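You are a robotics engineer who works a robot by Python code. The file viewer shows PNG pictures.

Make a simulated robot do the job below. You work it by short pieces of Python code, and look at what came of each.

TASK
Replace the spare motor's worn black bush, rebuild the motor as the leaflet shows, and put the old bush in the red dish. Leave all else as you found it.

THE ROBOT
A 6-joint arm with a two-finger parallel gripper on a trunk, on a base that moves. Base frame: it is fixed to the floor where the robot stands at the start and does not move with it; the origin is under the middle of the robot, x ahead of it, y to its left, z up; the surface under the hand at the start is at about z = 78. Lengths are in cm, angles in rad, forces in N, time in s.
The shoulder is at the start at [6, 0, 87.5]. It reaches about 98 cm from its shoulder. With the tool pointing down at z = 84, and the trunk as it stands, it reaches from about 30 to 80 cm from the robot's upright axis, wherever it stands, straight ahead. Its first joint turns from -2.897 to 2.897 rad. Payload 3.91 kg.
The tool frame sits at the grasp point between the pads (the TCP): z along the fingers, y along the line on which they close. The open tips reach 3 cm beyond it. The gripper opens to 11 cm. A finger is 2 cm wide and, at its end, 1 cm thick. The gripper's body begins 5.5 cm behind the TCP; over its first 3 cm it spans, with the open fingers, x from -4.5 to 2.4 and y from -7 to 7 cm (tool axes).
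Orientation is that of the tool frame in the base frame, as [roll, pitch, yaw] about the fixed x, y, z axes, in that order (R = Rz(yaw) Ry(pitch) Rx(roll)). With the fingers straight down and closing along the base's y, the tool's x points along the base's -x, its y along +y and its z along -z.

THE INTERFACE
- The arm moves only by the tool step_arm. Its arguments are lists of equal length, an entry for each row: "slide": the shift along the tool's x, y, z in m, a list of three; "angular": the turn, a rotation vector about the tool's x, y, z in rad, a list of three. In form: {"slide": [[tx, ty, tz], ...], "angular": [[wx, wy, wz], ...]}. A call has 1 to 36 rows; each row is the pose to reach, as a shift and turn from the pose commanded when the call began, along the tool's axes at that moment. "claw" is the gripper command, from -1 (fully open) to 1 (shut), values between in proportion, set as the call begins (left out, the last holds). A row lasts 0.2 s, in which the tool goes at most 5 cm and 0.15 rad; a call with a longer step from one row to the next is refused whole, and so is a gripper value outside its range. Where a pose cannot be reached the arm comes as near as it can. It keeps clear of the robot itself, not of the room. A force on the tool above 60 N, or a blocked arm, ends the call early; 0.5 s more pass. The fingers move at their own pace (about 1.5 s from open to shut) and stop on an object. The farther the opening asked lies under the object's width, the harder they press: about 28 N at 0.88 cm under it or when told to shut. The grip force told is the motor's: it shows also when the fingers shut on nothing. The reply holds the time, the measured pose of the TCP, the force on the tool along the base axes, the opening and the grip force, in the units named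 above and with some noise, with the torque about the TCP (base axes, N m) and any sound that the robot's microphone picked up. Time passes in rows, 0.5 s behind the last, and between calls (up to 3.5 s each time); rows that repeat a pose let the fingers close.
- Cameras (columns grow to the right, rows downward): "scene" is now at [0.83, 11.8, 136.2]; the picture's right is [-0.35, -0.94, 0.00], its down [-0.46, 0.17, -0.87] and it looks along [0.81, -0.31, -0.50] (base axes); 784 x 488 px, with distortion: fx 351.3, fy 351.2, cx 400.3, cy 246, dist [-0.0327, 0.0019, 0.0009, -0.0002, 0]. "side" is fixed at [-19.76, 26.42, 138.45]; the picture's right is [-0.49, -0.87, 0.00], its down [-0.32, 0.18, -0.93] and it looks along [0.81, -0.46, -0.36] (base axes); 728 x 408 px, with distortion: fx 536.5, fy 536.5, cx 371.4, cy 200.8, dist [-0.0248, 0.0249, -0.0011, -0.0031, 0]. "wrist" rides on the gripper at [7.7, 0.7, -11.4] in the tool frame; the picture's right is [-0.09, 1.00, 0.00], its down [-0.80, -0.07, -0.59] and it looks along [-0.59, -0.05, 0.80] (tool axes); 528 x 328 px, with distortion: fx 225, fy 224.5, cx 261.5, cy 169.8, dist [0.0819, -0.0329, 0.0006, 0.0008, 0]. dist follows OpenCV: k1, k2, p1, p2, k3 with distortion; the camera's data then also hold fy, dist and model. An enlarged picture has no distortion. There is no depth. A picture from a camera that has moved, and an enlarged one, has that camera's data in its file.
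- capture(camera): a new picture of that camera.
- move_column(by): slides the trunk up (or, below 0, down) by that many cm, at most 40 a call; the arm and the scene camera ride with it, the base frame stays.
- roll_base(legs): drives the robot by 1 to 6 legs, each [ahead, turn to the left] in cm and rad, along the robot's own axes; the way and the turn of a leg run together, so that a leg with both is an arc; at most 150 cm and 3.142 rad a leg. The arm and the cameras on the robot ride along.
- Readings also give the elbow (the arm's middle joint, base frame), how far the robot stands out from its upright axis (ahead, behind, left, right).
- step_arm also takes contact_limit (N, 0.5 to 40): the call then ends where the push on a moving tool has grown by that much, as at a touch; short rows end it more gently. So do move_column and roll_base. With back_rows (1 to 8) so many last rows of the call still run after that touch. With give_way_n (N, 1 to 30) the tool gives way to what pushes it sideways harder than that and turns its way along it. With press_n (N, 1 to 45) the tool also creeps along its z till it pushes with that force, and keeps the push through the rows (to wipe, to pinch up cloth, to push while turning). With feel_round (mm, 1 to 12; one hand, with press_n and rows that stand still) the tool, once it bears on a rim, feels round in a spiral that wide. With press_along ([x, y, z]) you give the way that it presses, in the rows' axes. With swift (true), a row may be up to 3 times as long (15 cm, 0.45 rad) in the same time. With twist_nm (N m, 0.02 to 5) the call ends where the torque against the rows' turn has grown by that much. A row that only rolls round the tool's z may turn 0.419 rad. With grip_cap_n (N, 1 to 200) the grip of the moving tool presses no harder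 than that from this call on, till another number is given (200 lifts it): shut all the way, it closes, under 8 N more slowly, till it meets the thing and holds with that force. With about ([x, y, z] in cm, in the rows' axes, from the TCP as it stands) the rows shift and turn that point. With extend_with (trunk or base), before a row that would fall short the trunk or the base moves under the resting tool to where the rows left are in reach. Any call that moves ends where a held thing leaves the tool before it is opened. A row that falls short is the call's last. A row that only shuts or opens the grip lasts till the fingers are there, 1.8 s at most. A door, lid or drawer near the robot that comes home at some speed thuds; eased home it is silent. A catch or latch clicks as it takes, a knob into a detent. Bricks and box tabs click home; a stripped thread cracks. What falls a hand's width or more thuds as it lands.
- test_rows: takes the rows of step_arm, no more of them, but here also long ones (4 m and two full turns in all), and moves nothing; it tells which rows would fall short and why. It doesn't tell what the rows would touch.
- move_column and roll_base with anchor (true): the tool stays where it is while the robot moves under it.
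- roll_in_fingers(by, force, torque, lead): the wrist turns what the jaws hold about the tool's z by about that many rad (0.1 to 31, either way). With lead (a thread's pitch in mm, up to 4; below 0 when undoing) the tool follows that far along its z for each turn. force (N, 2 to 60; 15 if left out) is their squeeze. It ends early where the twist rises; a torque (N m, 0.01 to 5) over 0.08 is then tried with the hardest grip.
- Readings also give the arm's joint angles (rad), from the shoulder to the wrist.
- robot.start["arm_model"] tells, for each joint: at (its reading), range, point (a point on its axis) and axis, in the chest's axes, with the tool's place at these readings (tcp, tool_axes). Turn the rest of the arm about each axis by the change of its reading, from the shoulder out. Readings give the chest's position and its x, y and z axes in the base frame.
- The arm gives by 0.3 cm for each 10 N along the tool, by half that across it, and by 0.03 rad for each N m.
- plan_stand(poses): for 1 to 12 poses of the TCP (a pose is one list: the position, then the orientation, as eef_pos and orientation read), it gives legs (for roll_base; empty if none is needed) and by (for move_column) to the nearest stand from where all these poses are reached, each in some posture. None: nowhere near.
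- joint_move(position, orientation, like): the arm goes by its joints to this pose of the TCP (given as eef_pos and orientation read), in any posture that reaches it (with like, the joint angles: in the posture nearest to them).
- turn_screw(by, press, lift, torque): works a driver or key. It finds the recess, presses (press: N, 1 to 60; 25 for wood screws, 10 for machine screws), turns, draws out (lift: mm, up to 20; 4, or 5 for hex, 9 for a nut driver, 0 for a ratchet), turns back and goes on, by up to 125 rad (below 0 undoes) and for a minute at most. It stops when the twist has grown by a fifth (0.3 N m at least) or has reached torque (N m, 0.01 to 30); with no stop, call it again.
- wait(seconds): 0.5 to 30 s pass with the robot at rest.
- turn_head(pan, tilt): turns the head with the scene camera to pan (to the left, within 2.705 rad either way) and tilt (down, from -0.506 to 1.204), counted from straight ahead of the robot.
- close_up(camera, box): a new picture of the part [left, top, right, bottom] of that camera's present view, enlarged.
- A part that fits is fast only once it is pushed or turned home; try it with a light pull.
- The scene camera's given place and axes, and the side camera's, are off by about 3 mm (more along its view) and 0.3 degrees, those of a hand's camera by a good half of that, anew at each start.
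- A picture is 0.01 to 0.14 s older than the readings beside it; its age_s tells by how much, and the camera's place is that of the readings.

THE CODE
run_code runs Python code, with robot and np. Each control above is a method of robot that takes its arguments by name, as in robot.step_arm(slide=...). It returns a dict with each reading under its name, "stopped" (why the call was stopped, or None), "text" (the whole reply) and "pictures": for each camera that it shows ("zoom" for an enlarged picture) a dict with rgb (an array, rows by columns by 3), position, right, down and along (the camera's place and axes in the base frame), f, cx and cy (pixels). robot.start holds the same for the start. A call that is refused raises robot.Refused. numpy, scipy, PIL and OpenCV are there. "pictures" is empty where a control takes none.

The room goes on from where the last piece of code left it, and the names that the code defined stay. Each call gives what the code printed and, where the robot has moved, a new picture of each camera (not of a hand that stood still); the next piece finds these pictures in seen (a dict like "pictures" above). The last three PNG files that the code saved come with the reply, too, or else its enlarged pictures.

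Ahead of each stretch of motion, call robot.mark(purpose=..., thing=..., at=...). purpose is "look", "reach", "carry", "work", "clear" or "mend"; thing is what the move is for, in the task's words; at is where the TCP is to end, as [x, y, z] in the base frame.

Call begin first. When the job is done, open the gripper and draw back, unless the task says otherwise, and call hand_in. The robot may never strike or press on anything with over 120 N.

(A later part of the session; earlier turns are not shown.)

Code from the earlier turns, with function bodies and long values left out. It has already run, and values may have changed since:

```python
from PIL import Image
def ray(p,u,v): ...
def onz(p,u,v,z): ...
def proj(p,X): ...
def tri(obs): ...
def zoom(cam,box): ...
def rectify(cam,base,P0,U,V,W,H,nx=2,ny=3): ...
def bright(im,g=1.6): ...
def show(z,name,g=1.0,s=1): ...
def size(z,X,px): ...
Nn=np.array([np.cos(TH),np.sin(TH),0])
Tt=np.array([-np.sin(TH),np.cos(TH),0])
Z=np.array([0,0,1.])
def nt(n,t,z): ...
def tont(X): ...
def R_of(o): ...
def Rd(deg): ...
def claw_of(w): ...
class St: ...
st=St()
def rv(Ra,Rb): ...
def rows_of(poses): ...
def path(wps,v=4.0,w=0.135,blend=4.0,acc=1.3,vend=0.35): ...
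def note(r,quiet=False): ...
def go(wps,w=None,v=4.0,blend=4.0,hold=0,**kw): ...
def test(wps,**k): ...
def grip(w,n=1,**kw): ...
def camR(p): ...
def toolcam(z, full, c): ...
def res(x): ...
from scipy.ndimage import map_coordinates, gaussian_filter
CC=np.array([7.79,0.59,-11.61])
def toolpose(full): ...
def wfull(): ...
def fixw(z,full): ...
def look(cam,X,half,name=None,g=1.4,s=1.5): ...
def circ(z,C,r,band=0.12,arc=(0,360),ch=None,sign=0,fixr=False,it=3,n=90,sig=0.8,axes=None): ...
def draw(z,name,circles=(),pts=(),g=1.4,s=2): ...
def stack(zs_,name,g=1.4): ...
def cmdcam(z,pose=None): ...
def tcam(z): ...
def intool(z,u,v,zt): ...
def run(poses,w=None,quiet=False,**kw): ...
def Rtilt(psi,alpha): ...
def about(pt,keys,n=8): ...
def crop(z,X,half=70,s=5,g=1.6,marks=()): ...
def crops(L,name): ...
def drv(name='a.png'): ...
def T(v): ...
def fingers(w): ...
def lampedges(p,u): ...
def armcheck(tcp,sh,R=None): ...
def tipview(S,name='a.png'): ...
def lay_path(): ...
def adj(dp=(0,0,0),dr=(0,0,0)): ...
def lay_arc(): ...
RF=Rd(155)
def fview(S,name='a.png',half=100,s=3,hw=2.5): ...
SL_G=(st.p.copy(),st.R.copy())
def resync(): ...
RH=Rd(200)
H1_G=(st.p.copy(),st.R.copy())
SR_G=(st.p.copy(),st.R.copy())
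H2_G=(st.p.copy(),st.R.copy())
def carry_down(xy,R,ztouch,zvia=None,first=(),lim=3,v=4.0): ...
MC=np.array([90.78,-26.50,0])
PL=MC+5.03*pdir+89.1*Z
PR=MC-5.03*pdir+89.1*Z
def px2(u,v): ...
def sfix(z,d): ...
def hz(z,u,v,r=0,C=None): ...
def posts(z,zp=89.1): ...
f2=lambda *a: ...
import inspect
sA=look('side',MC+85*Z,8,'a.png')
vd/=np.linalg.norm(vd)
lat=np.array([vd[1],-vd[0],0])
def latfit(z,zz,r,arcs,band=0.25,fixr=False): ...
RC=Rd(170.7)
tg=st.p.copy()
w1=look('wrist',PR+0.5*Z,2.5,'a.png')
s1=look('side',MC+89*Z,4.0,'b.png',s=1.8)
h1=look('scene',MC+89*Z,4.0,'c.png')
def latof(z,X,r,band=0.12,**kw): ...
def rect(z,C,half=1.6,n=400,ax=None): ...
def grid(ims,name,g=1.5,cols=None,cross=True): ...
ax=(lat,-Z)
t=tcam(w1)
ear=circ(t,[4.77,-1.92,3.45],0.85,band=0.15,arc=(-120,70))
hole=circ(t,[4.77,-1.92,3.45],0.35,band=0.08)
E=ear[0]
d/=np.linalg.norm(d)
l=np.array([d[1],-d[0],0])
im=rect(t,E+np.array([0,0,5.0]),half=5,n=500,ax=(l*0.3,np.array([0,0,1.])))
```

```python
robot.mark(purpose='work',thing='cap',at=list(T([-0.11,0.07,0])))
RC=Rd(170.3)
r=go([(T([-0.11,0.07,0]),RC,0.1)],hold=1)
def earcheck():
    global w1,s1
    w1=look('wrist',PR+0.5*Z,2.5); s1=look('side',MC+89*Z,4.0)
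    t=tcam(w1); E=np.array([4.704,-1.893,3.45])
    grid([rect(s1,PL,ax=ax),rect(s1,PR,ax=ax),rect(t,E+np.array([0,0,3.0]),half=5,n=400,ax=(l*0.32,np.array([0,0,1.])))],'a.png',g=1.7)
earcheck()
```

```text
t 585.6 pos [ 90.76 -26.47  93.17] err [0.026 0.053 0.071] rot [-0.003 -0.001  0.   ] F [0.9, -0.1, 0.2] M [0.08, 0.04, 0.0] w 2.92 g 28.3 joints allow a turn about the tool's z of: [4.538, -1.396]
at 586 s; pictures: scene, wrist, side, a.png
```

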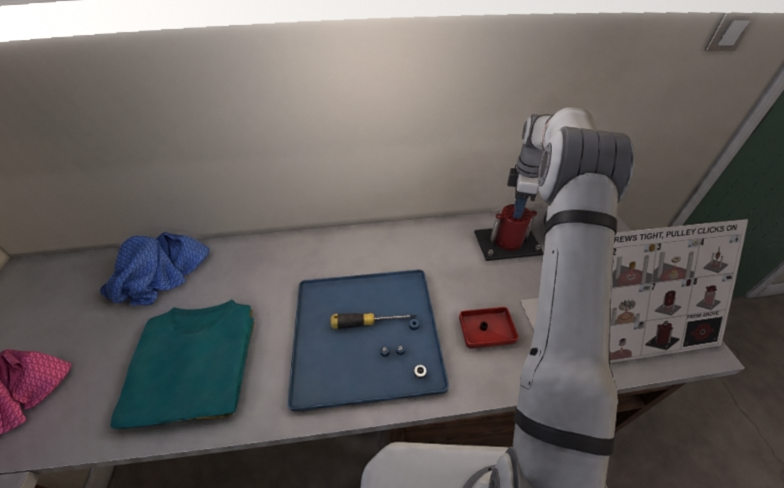

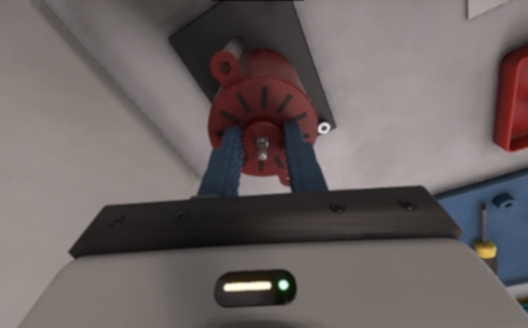

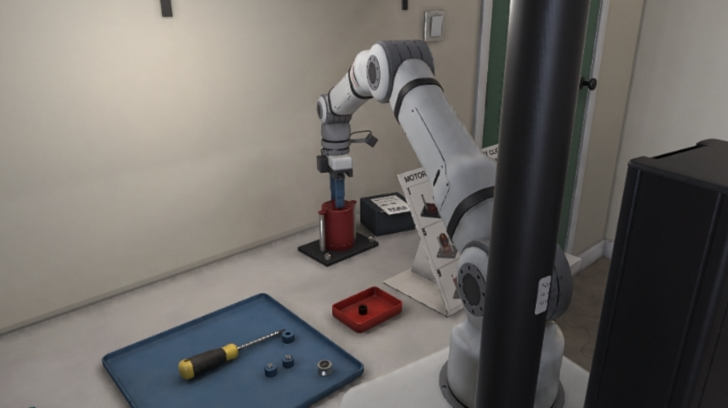

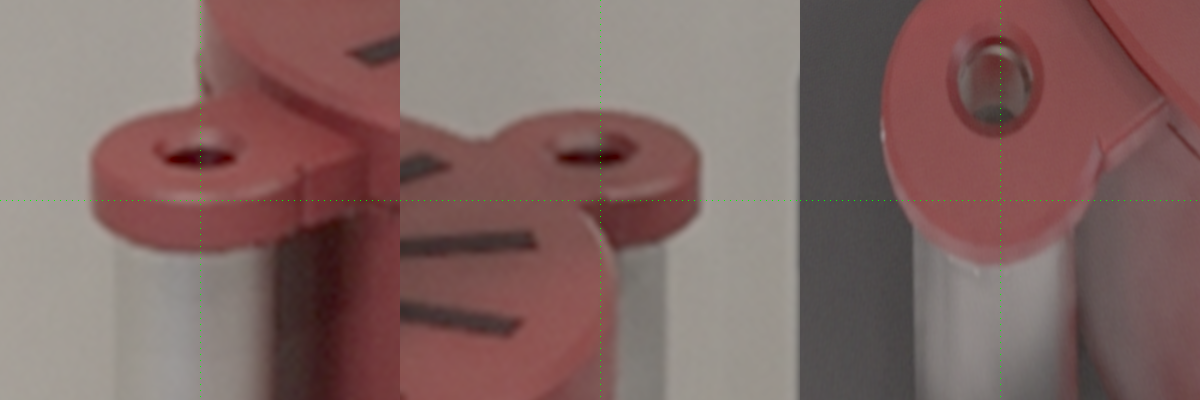

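```python
print(H1_G,H2_G,SL_G,SR_G)
robot.mark(purpose='clear',thing='cap',at=[90.75,-26.5,98])
grip(4.4,n=1)
G1=np.array(H1_G[0]); p0=st.p.copy()
ps=path([(np.r_[p0[:2],96.0],RC,2.5),(np.r_[p0[:2],100.5],RC),(nt(71,-27,97),Rd(182)),(np.r_[G1[:2],91],RH),(np.r_[G1[:2],84.6],RH,2.0)],blend=5)
robot.mark(purpose='reach',thing='screw',at=list(G1))
r=run(ps)
w1=look('wrist',np.r_[G1[:2],80],3.0); t=tcam(w1)
dz=st.mp[2]-82.9
print('holder',circ(t,[0,0,3.0+dz],1.15,band=0.3)); print('head',circ(t,[0,0,2.7+dz],0.46,band=0.2)); draw(t,'a.png',s=2)
s1=look('side',np.r_[G1[:2],81],3.0,'b.png')
```

```text
(array([52.824,  4.973, 82.894]), array([[ 0.342, -0.94 ,  0.   ],
       [-0.94 , -0.342,  0.   ],
       [ 0.   ,  0.   , -1.   ]])) (array([53.463,  1.474, 82.976]), array([[ 0.342, -0.94 ,  0.   ],
       [-0.94 , -0.342,  0.   ],
       [ 0.   ,  0.   , -1.   ]])) (array([ 89.643, -21.683,  93.   ]), array([[-0.423, -0.906,  0.   ],
       [-0.906,  0.423,  0.   ],
       [-0.   ,  0.   , -1.   ]])) (array([ 92.115, -31.313,  92.96 ]), array([[-0.423, -0.906,  0.   ],
       [-0.906,  0.423,  0.   ],
       [-0.   ,  0.   , -1.   ]]))
t 586.4 pos [ 90.79 -26.34  92.97] err [ 0.056  0.183 -0.129] rot [-0.003  0.001  0.   ] F [-0.7, -1.0, 0.3] M [-0.01, 0.04, 0.01] w 4.4 g 0.0 mean force: [0.23, -0.47, 0.55] joints allow a turn about the tool's z of: [4.538, -1.396]
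t 590.9 pos [52.75  4.95 84.37] err [-0.074 -0.023 -0.23 ] rot [-0.004 -0.001  0.005] F [0.2, -0.1, 0.9] M [-0.02, -0.03, 0.0] w 4.4 g 0.1 joints allow a turn about the tool's z of: [4.189, -1.745]
holder (array([ 0.166, -0.039,  4.47 ]), 0.979, 0.006)
head (array([-0.039, -0.121,  4.17 ]), 0.326, 0.013)
at 591 s; pictures: scene, wrist, side, a.png, b.png
```

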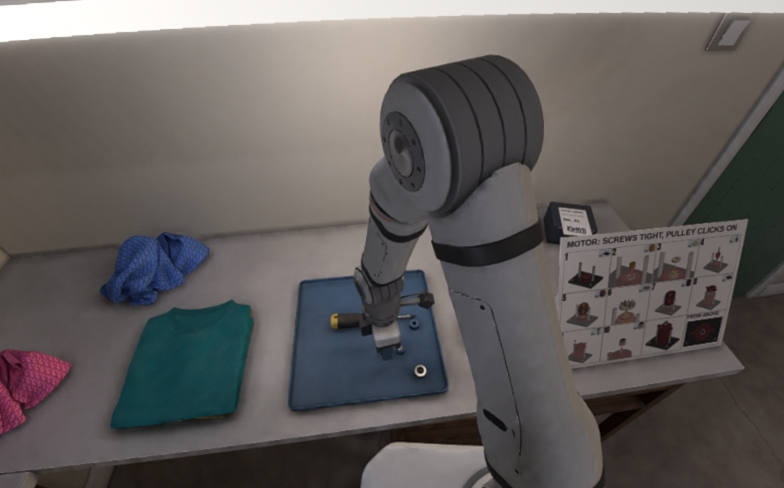

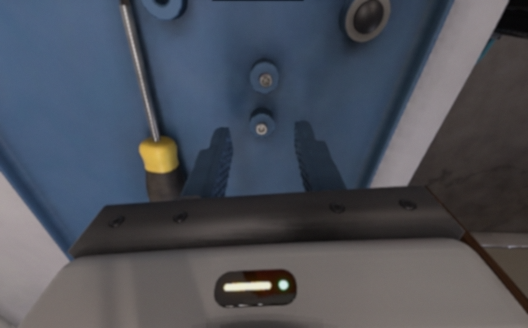

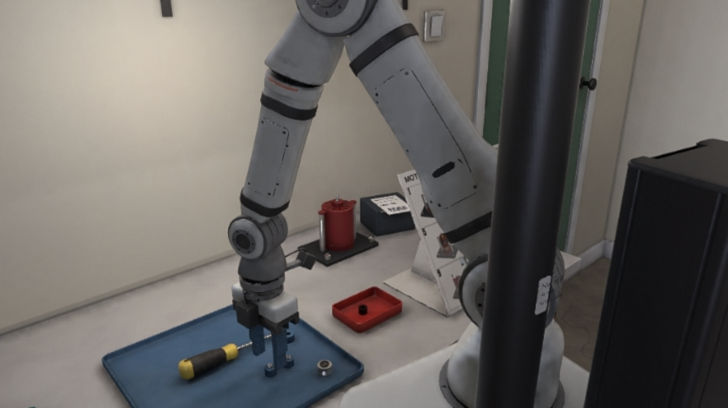

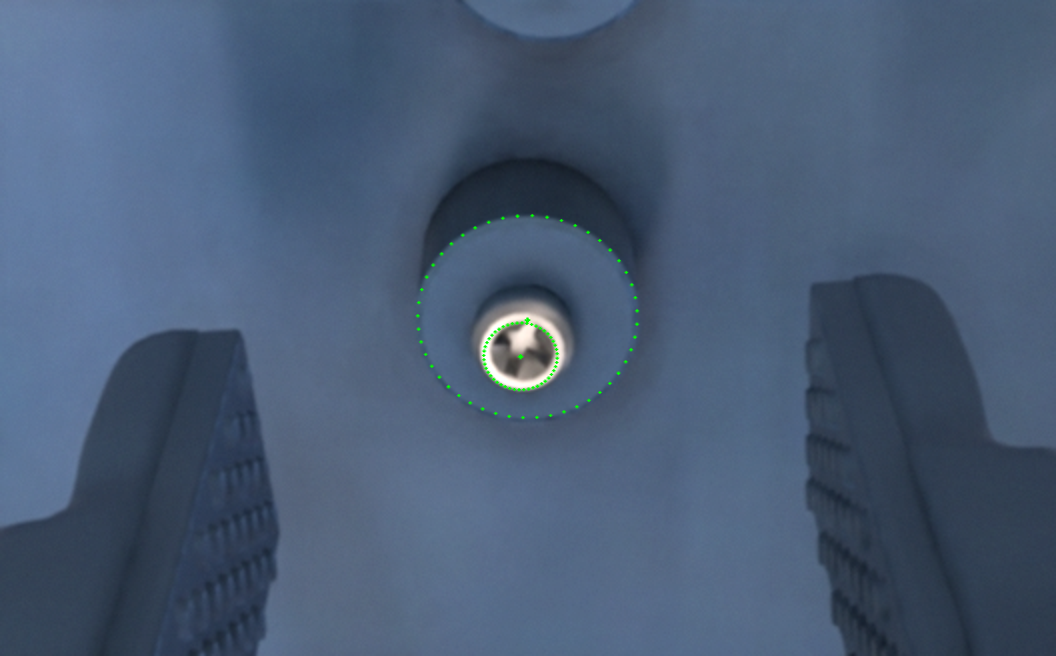

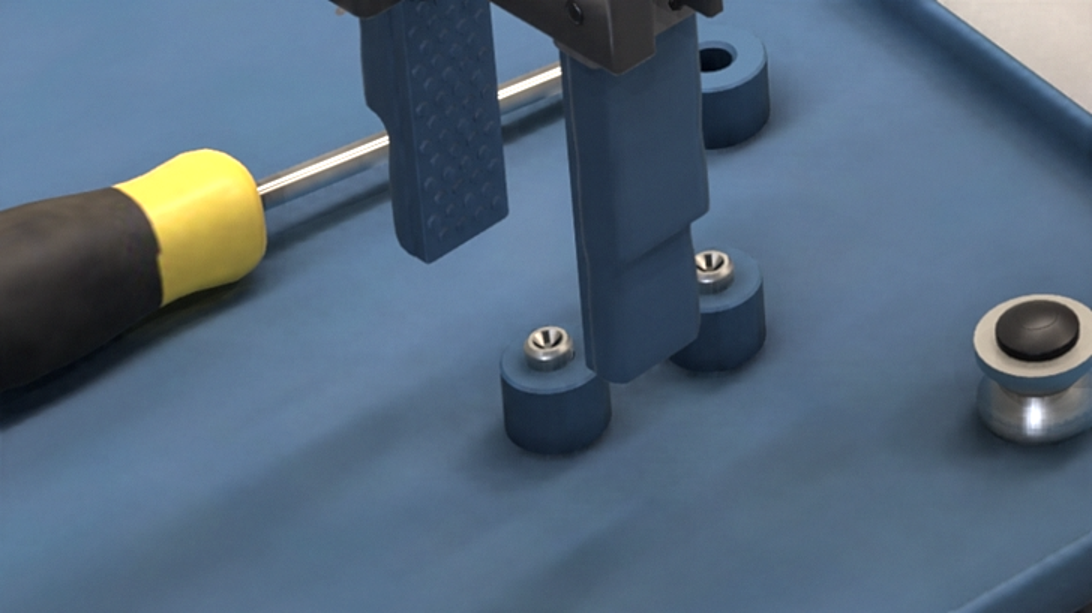

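```python
tg=T([0.05,-0.1,1.9])
r=go([(T([0.05,-0.1,0.6]),RH,0.4),(tg,RH,0.2)],w=1.5,contact_limit=2,blend=0.1)
w1=look('wrist',np.r_[G1[:2],80],3.0,'a.png'); s1=look('side',np.r_[G1[:2],81],3.0,'b.png')
```

```text
t 593.2 pos [52.97  4.85 82.99] err [ 0.035 -0.11   0.003] rot [-0.004 -0.001  0.005] F [-0.2, 0.3, 1.1] M [0.0, 0.03, 0.04] w 1.48 g 0.1 joints allow a turn about the tool's z of: [4.189, -1.745] stopped in row 9: the force on the tool changed by as much as was asked; the commanded pose now lies on the row's line, as far along as the tool got
cmd now [52.935  4.96  82.987]
at 593 s; pictures: scene, wrist, side, a.png, b.png
```

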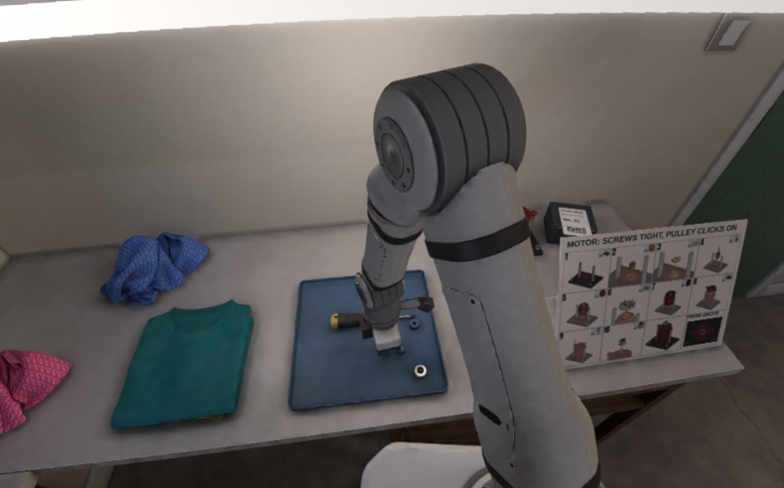

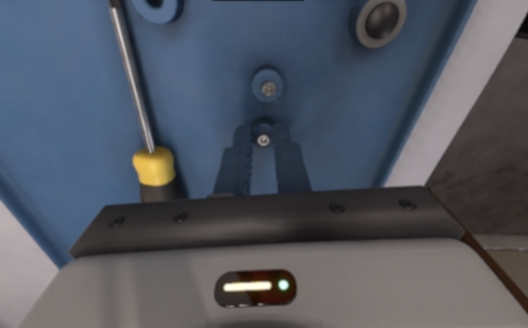

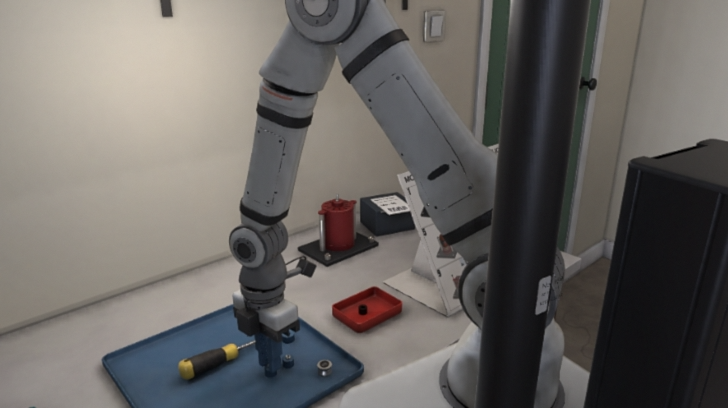

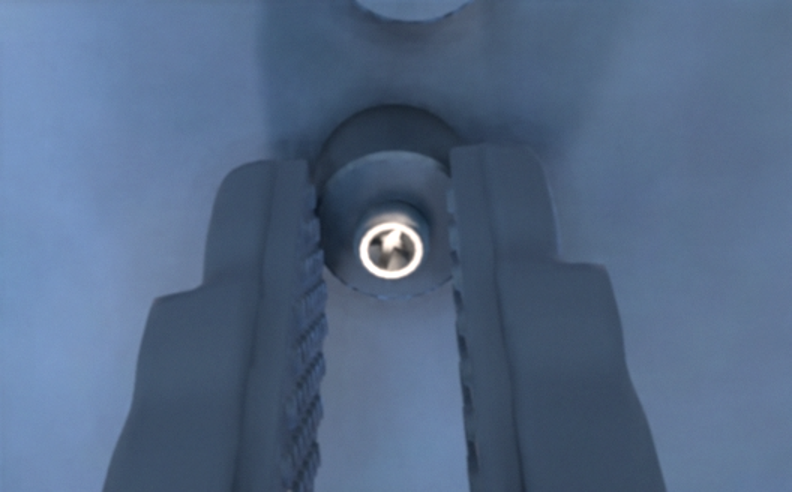

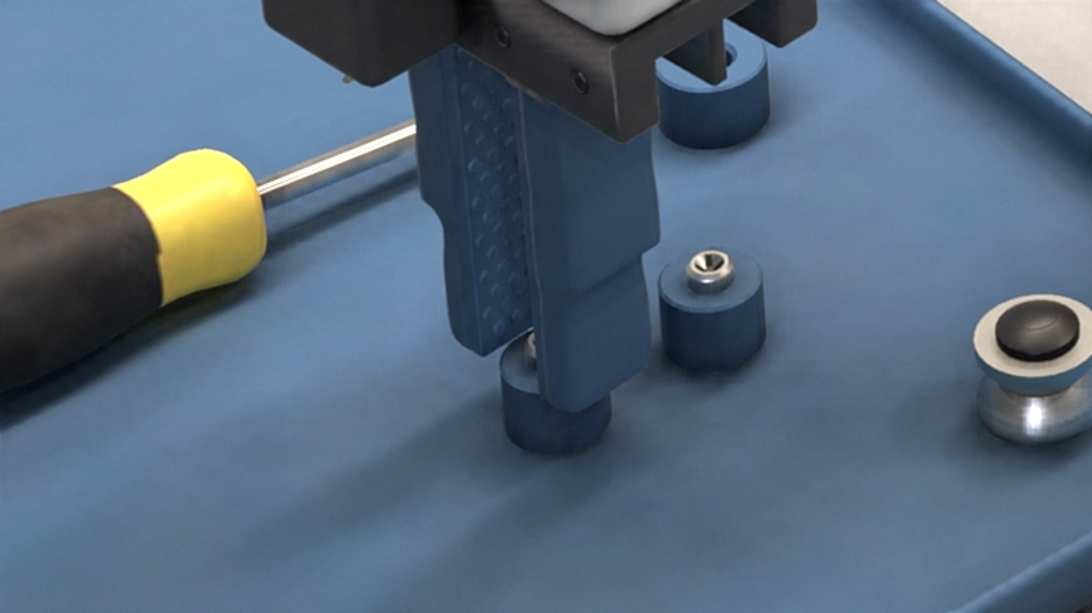

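```python
r=grip(0,n=2,grip_cap_n=20)
robot.mark(purpose='carry',thing='screw',at=[89.64,-21.65,93.1])
p0=st.p.copy()
SLx=np.r_[PL[:2],0]+np.array([0.03,-0.02,0])
ps=path([(p0+1.8*Z,RH,0.8),(np.r_[p0[:2],91],RH),(nt(73,-27,98),Rd(175)),(SLx+99*Z,RF),(SLx+94.7*Z,RF,1.2)],blend=4)
w0=look('wrist',T([0,0,3]),2.5); t=tcam(w0); print('head',circ(t,[0,0,2.6],0.36,band=0.15)); draw(t,'a.png')
```

```text
t 594.1 pos [52.97  4.85 83.  ] err [ 0.035 -0.11   0.013] rot [-0.004  0.     0.005] F [0.0, 0.0, 1.4] M [-0.02, -0.02, -0.01] w 0.79 g 21.9 mean force: [-0.35, 0.1, 0.84] joints allow a turn about the tool's z of: [4.189, -1.745]
head (array([-0.081,  0.007,  2.6  ]), 0.365, 0.0056)
at 594 s; pictures: scene, wrist, side, a.png
```

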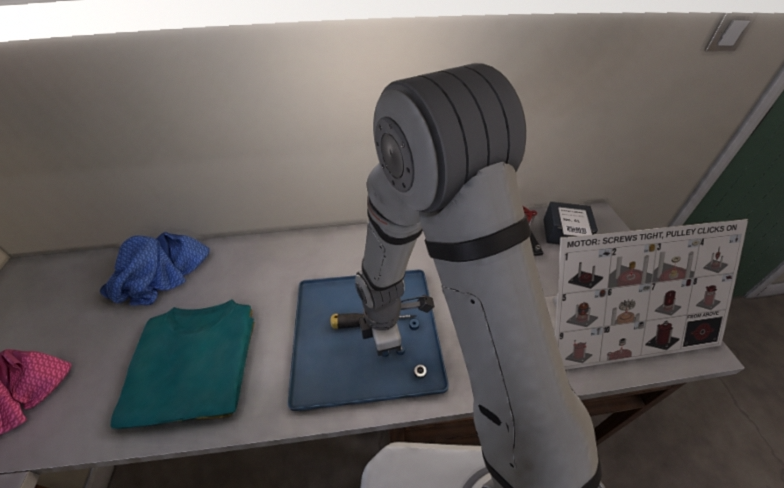

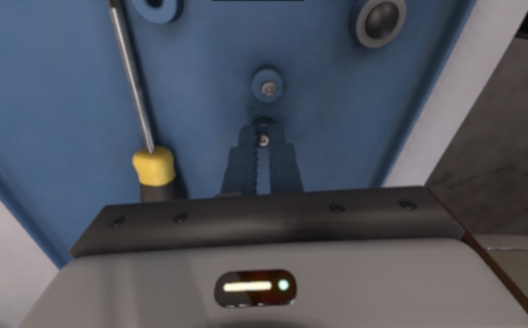

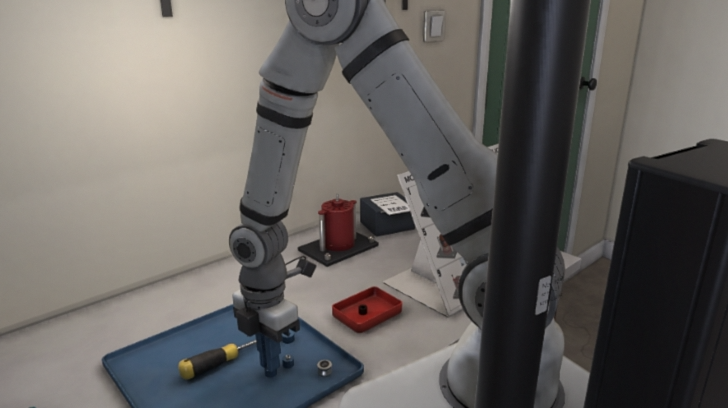

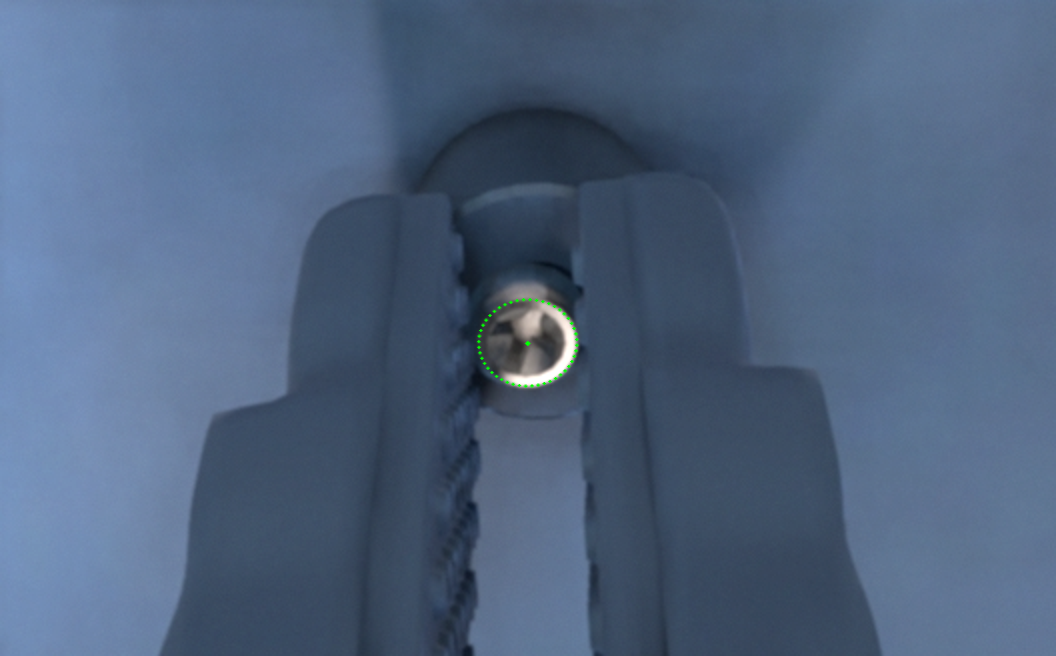

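```python
r=run(ps)
def sview(P,name='a.png'):
    global w1,s1,h1
    w1=look('wrist',P+1.5*Z,2.5); s1=look('side',P+1.2*Z,2.0); h1=look('scene',P+1.2*Z,2.0)
    v=P[:2]-h1['position'][:2]; v/=np.linalg.norm(v); lh=np.array([v[1],-v[0],0])
    v=P[:2]-s1['position'][:2]; v/=np.linalg.norm(v); ls=np.array([v[1],-v[0],0])
    t=tcam(w1)
    grid([rect(s1,P+1.2*Z,half=2,ax=(ls,-Z)),rect(h1,P+1.2*Z,half=2,ax=(lh,-Z)),rect(t,np.array([0,0,4.0]),half=2,ax=(np.array([0,1.,0]),np.array([0,0,-1.])))],name,g=1.7)
    print('side lat in tool',st.R.T@ls,'head lat in tool',st.R.T@lh)
sview(PL); show(w1,'b.png',1.5,1.5)
```

```text
t 598.8 pos [ 89.47 -21.57  94.79] err [-0.183  0.055  0.09 ] rot [ 0.    -0.006  0.001] F [-0.6, -0.6, 0.3] M [0.01, -0.03, -0.03] w 0.79 g 21.5 joints allow a turn about the tool's z of: [4.189, -1.745]
side lat in tool [ 1.    -0.023  0.   ] head lat in tool [ 0.984 -0.178  0.   ]
at 599 s; pictures: scene, wrist, side, a.png, b.png
```

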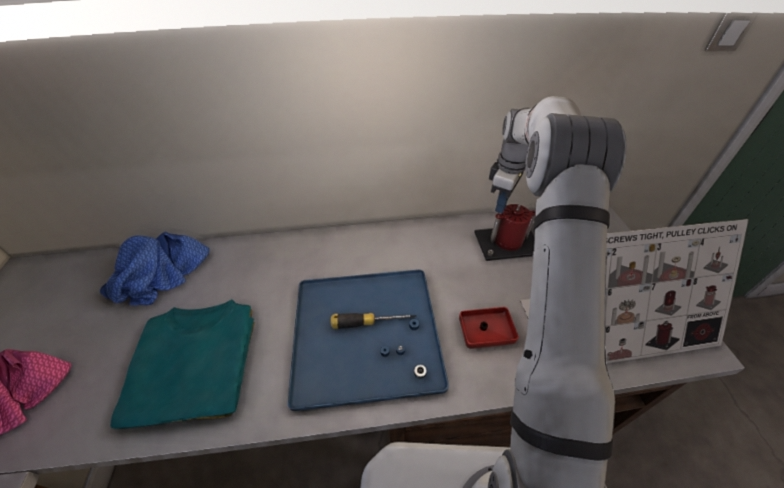

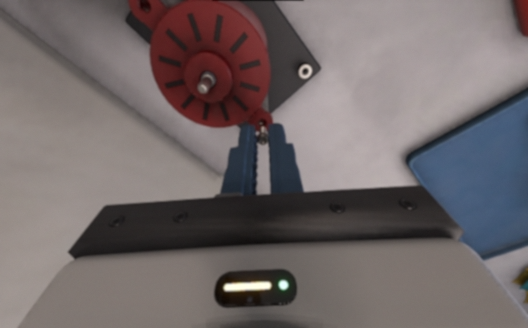

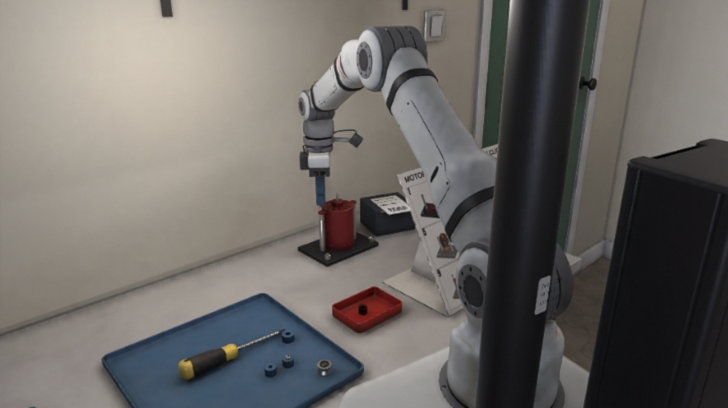

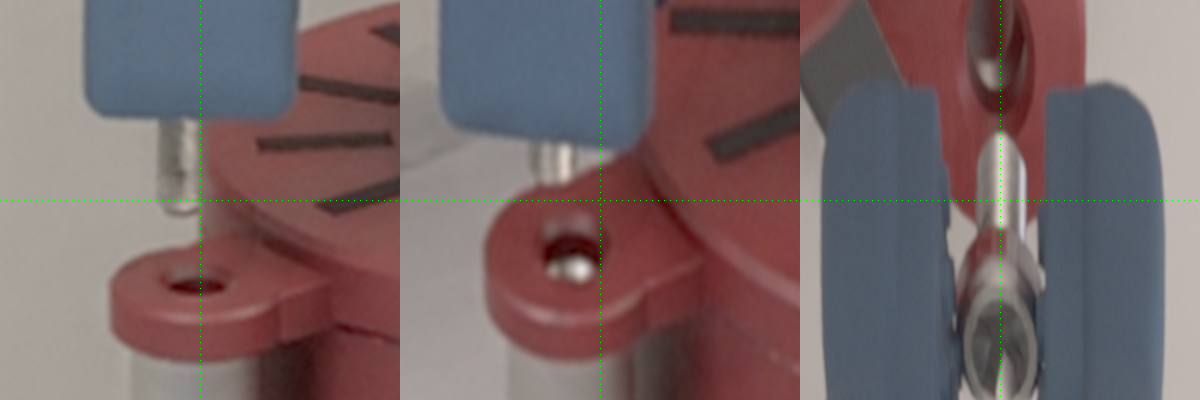

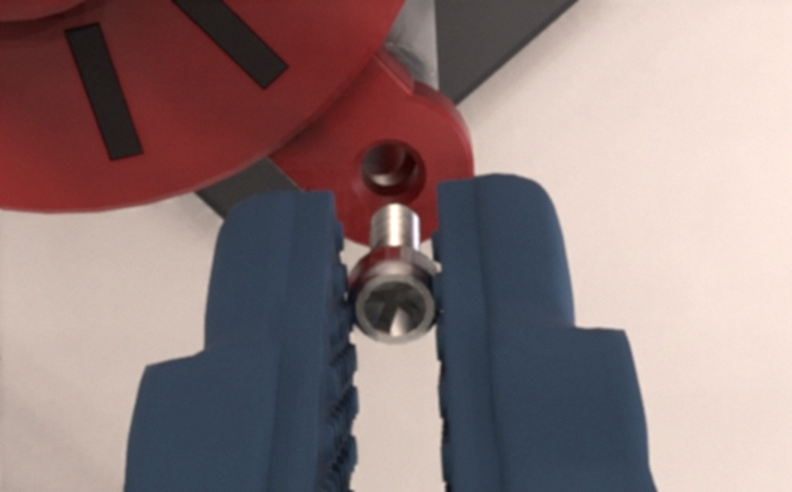

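```python
tg=T([0.155,-0.04,0])
r=go([(np.r_[tg[:2],94.3],RF,0.25),(np.r_[tg[:2],92.6],RF,0.18)],contact_limit=2,blend=0.1)
sview(PL); show(w1,'b.png',1.5,1.5)
```

```text
t 601.5 pos [ 89.57 -21.76  92.96] err [-0.054  0.022 -0.   ] rot [-0.001 -0.005  0.001] F [-0.7, -0.1, 0.9] M [0.01, 0.02, -0.01] w 0.79 g 21.9 joints allow a turn about the tool's z of: [4.189, -1.745] stopped in row 11: the force on the tool changed by as much as was asked; the commanded pose now lies on the row's line, as far along as the tool got
cmd now [ 89.624 -21.782  92.96 ]
side lat in tool [ 1.    -0.023  0.   ] head lat in tool [ 0.984 -0.178  0.   ]
at 602 s; pictures: scene, wrist, side, a.png, b.png
```

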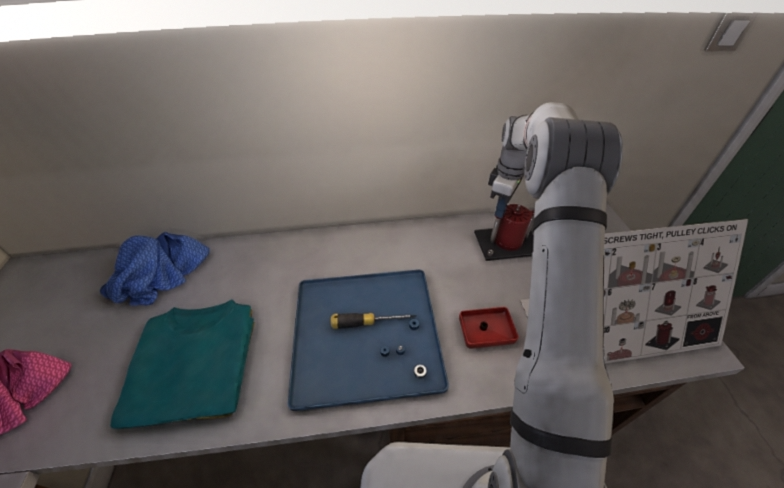

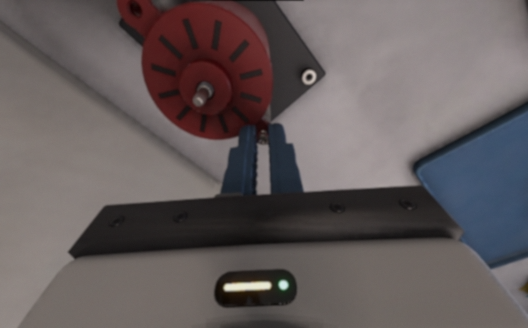

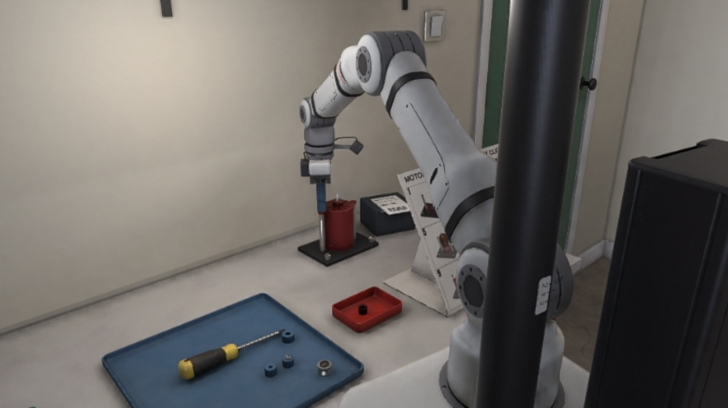

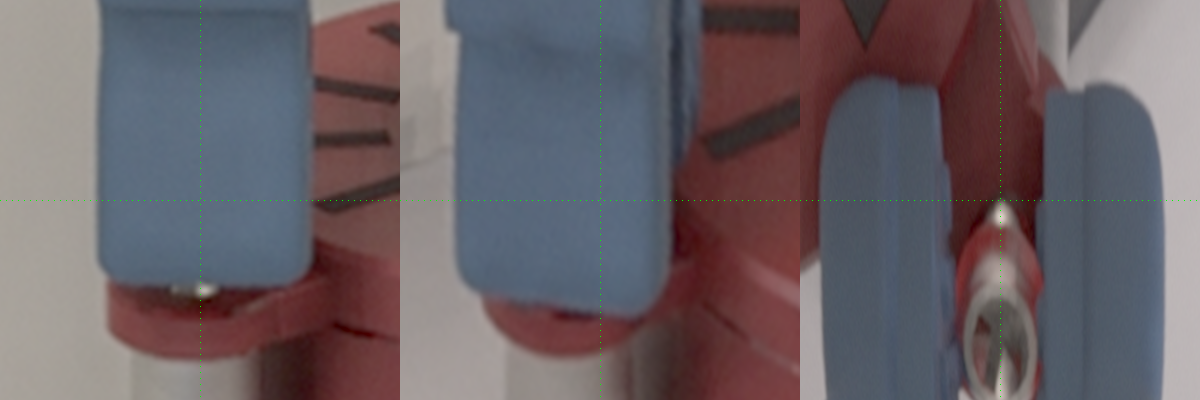

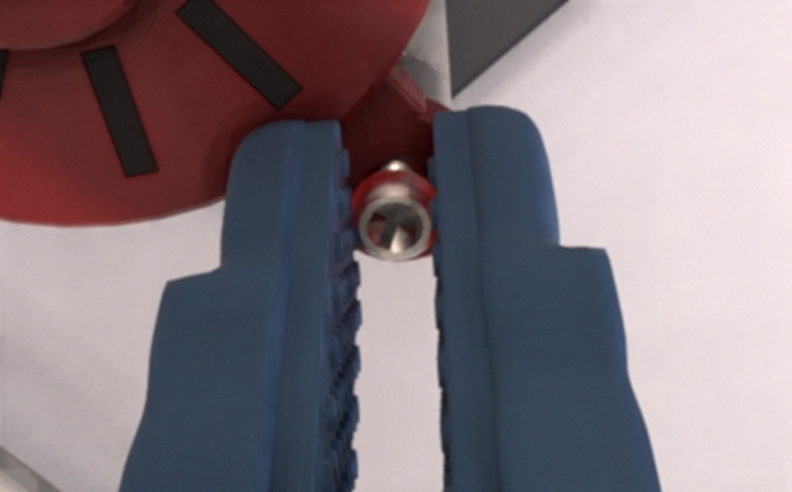

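```python
robot.mark(purpose='work',thing='screw',at=list(st.p))
r=robot.roll_in_fingers(by=6.0,force=15,lead=0.8)
note(r); print(r['text']); resync()
sview(PL); show(w1,'b.png',1.5,1.5)
```

```text
t 618.0 pos [ 89.73 -21.64  92.91] err [ 0.106  0.142 -0.05 ] rot [-0.008 -0.017 -2.864] F [-0.9, -0.1, 0.5] M [0.01, 0.0, 0.0] w 1.52 g 0.0 mean force: [-0.23, -0.16, -0.57] fingers rolled: 6.004 strokes: 3
time_s: 618.0
eef_pos: [89.73, -21.64, 92.91]
orientation: [-3.14, 0.013, 1.412]
force: [-0.9, -0.1, 0.5]
mean force: [-0.23, -0.16, -0.57]
moment: [0.01, 0.0, 0.0]
grip_width: 1.52
grip_force: 0.0
joint angles: [0.11, 0.885, 0.0, 1.183, -0.012, 1.077, 1.674]
elbow: [55.28, -19.32, 127.8]
trunk travel left (down, up): [-47.9, 13.1]
robot x, y, heading: [16.23, -17.54, 0.047]
stands out: [79.2, 26.0, 26.3, 26.3]
chest position: [16.19, -17.62, 105.41]
chest axes: [[0.9988, 0.0495, -0.0002], [-0.0495, 0.9988, 0.0], [0.0002, 0.0, 1.0]]
head pan, tilt: [0.052, 0.799]
stops so far: 1
fingers rolled: 6.004
strokes: 3
sync [ 89.716 -21.613  92.928] -9.025656159340807 [-0.005 -0.011 -1.   ]
side lat in tool [-0.967 -0.253  0.012] head lat in tool [-0.995 -0.099  0.012]
at 618 s; pictures: scene, wrist, side, a.png, b.png
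```

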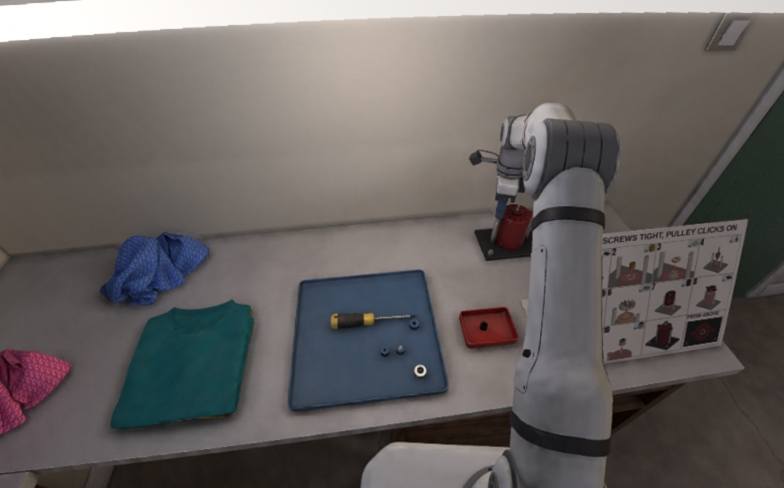

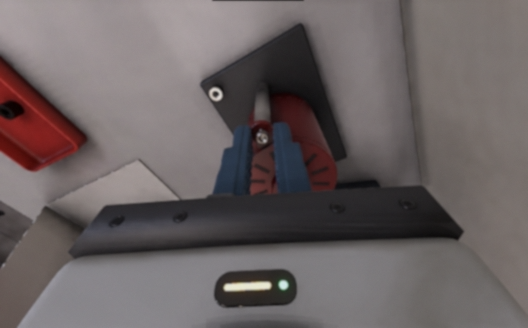

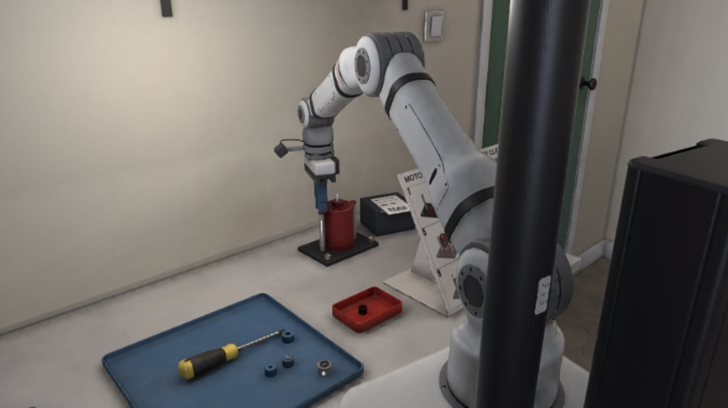

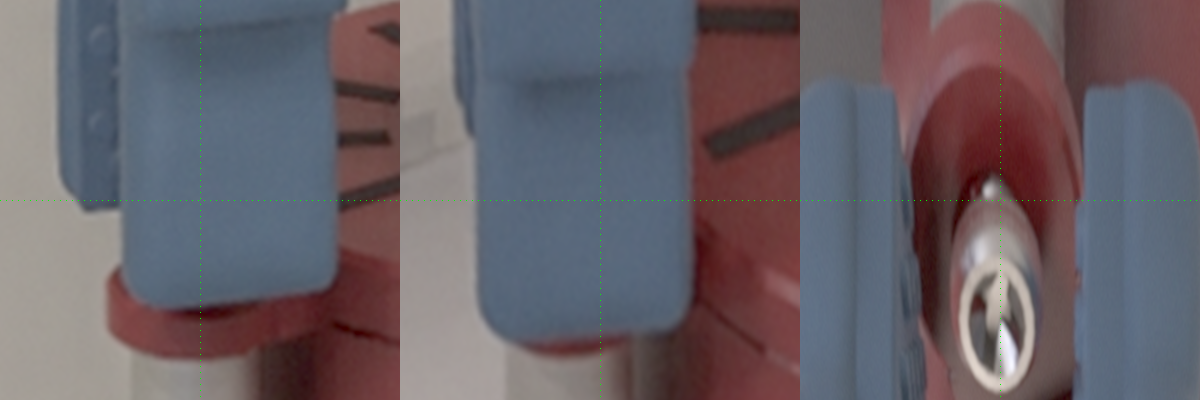

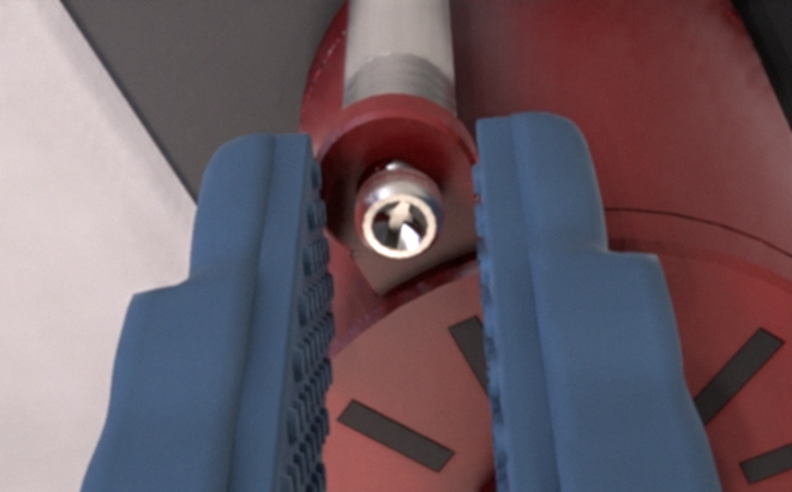

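```python
G2=np.array(H2_G[0]); p0=st.p.copy()
robot.mark(purpose='reach',thing='screw',at=list(G2))
ps=path([(np.r_[p0[:2],95.0],Rd(-9),1.5),(np.r_[p0[:2],99],Rd(5)),(nt(72,-28,97),Rd(90)),(np.r_[G2[:2],91],Rd(190)),(np.r_[G2[:2],87],RH),(np.r_[G2[:2],84.5],RH,1.5)],blend=4,w=0.145)
print(len(ps))
r=run(ps,w=1.5,grip_cap_n=200)
w1=look('wrist',np.r_[G2[:2],80],3.0); t=tcam(w1)
dz=st.mp[2]-82.98
print('holder',circ(t,[0,0,3.0+dz],0.98,band=0.3)); print('head',circ(t,[0,0,2.6+dz],0.36,band=0.2)); draw(t,'a.png',s=2)
s1=look('side',MC+89.5*Z,3.0,'b.png')
```

```text
31
t 624.5 pos [53.24  1.45 84.4 ] err [-0.223 -0.024 -0.1  ] rot [-0.001 -0.004 -0.   ] F [0.2, -0.5, -0.3] M [-0.01, 0.01, 0.0] w 1.52 g 0.0 joints allow a turn about the tool's z of: [4.363, -1.571]
holder (array([0.044, 0.151, 4.42 ]), 0.715, 0.0666)
head (array([ 0.007, -0.237,  4.02 ]), 0.307, 0.0153)
at 624 s; pictures: scene, wrist, side, a.png, b.png
```

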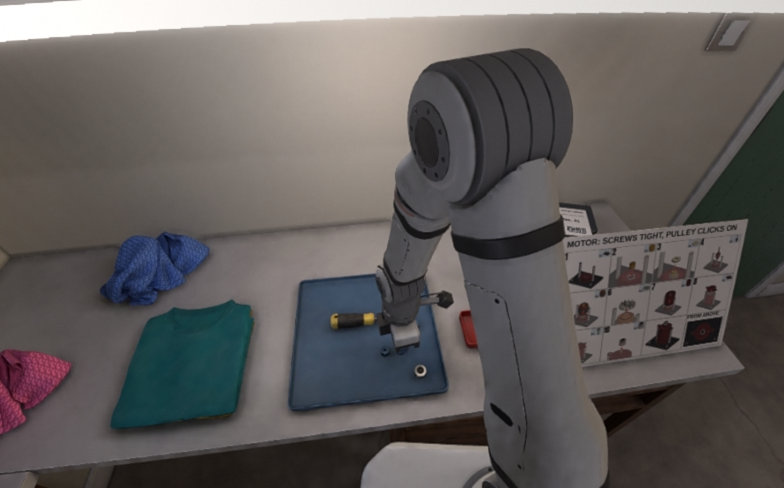

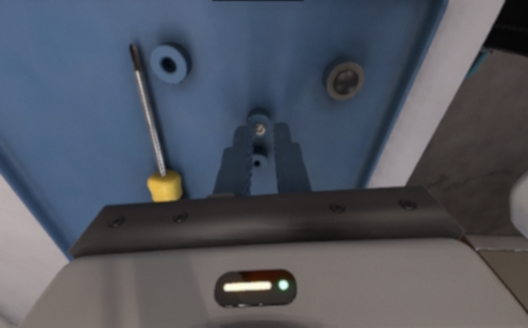

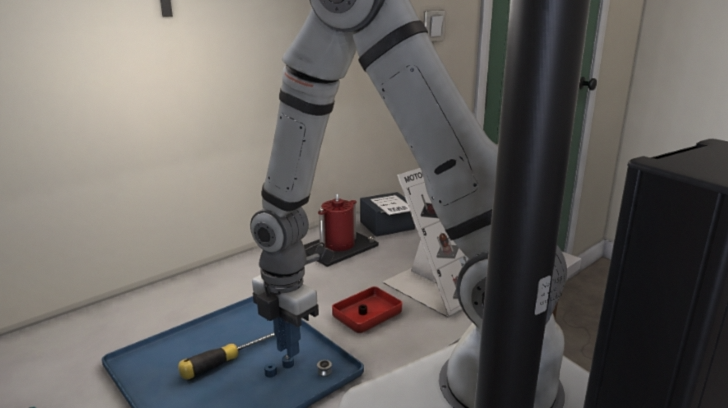

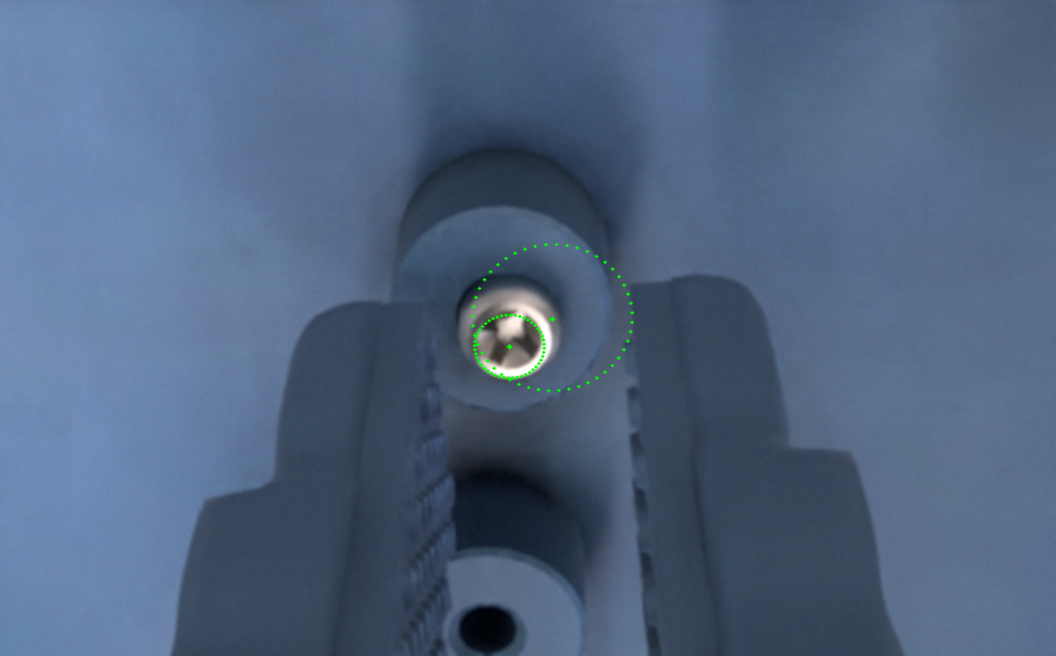

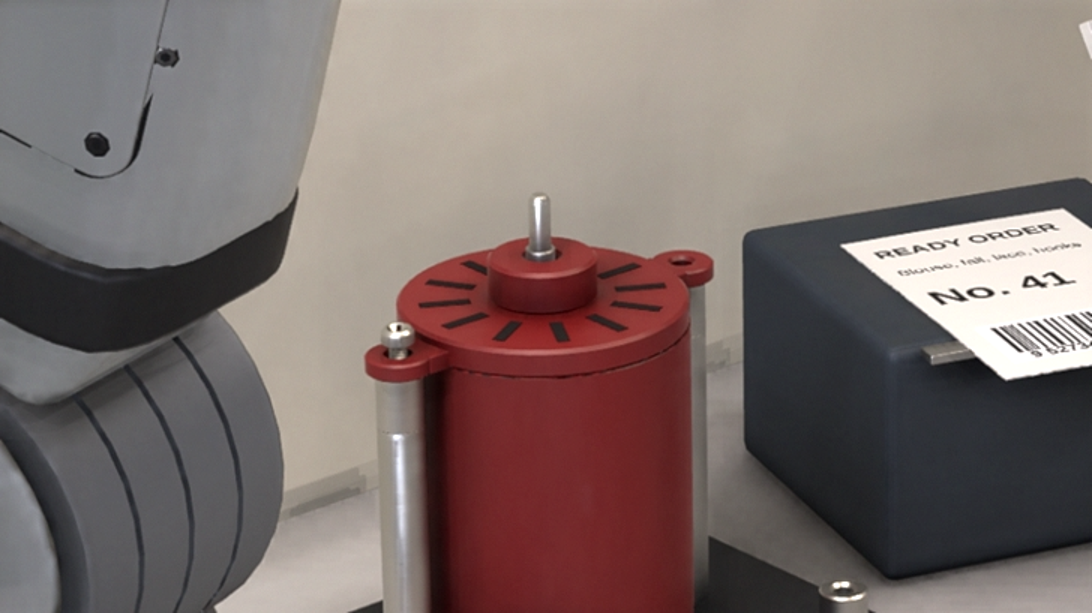

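```python
r=go([(T([0.04,-0.24,0.5]),RH,0.4),(T([0.04,-0.24,1.9]),RH,0.2)],contact_limit=2,blend=0.1)
w0=look('wrist',T([0,0,3]),2.5); t=tcam(w0); hd=circ(t,[0,0,2.6],0.36,band=0.15); print('head',hd)
if r['stopped'] and st.mp[2]<83.15 and abs(hd[0][1])<0.15:
    r=grip(0,n=2,grip_cap_n=20)
w0=look('wrist',T([0,0,3]),2.5); t=tcam(w0); print('head',circ(t,[0,0,2.6],0.36,band=0.15)); draw(t,'a.png')
```

```text
t 626.8 pos [53.61  1.54 82.9 ] err [-0.092  0.022  0.   ] rot [-0.001 -0.004 -0.   ] F [0.7, -0.4, 0.8] M [-0.02, 0.0, 0.0] w 1.51 g 0.1 joints allow a turn about the tool's z of: [4.363, -1.571] stopped in row 9: the force on the tool changed by as much as was asked; the commanded pose now lies on the row's line, as far along as the tool got
cmd now [53.702  1.518 82.9  ]
head (array([-0.074,  0.09 ,  2.6  ]), 0.365, 0.0344)
t 627.7 pos [53.66  1.56 82.93] err [-0.042  0.042  0.03 ] rot [-0.001 -0.003 -0.   ] F [-0.5, -0.2, 0.3] M [-0.04, 0.01, 0.02] w 0.77 g 17.9 mean force: [-0.3, -0.09, 0.64] joints allow a turn about the tool's z of: [4.363, -1.571]
head (array([-0.073,  0.001,  2.6  ]), 0.281, 0.0082)
at 628 s; pictures: scene, wrist, side, a.png
```

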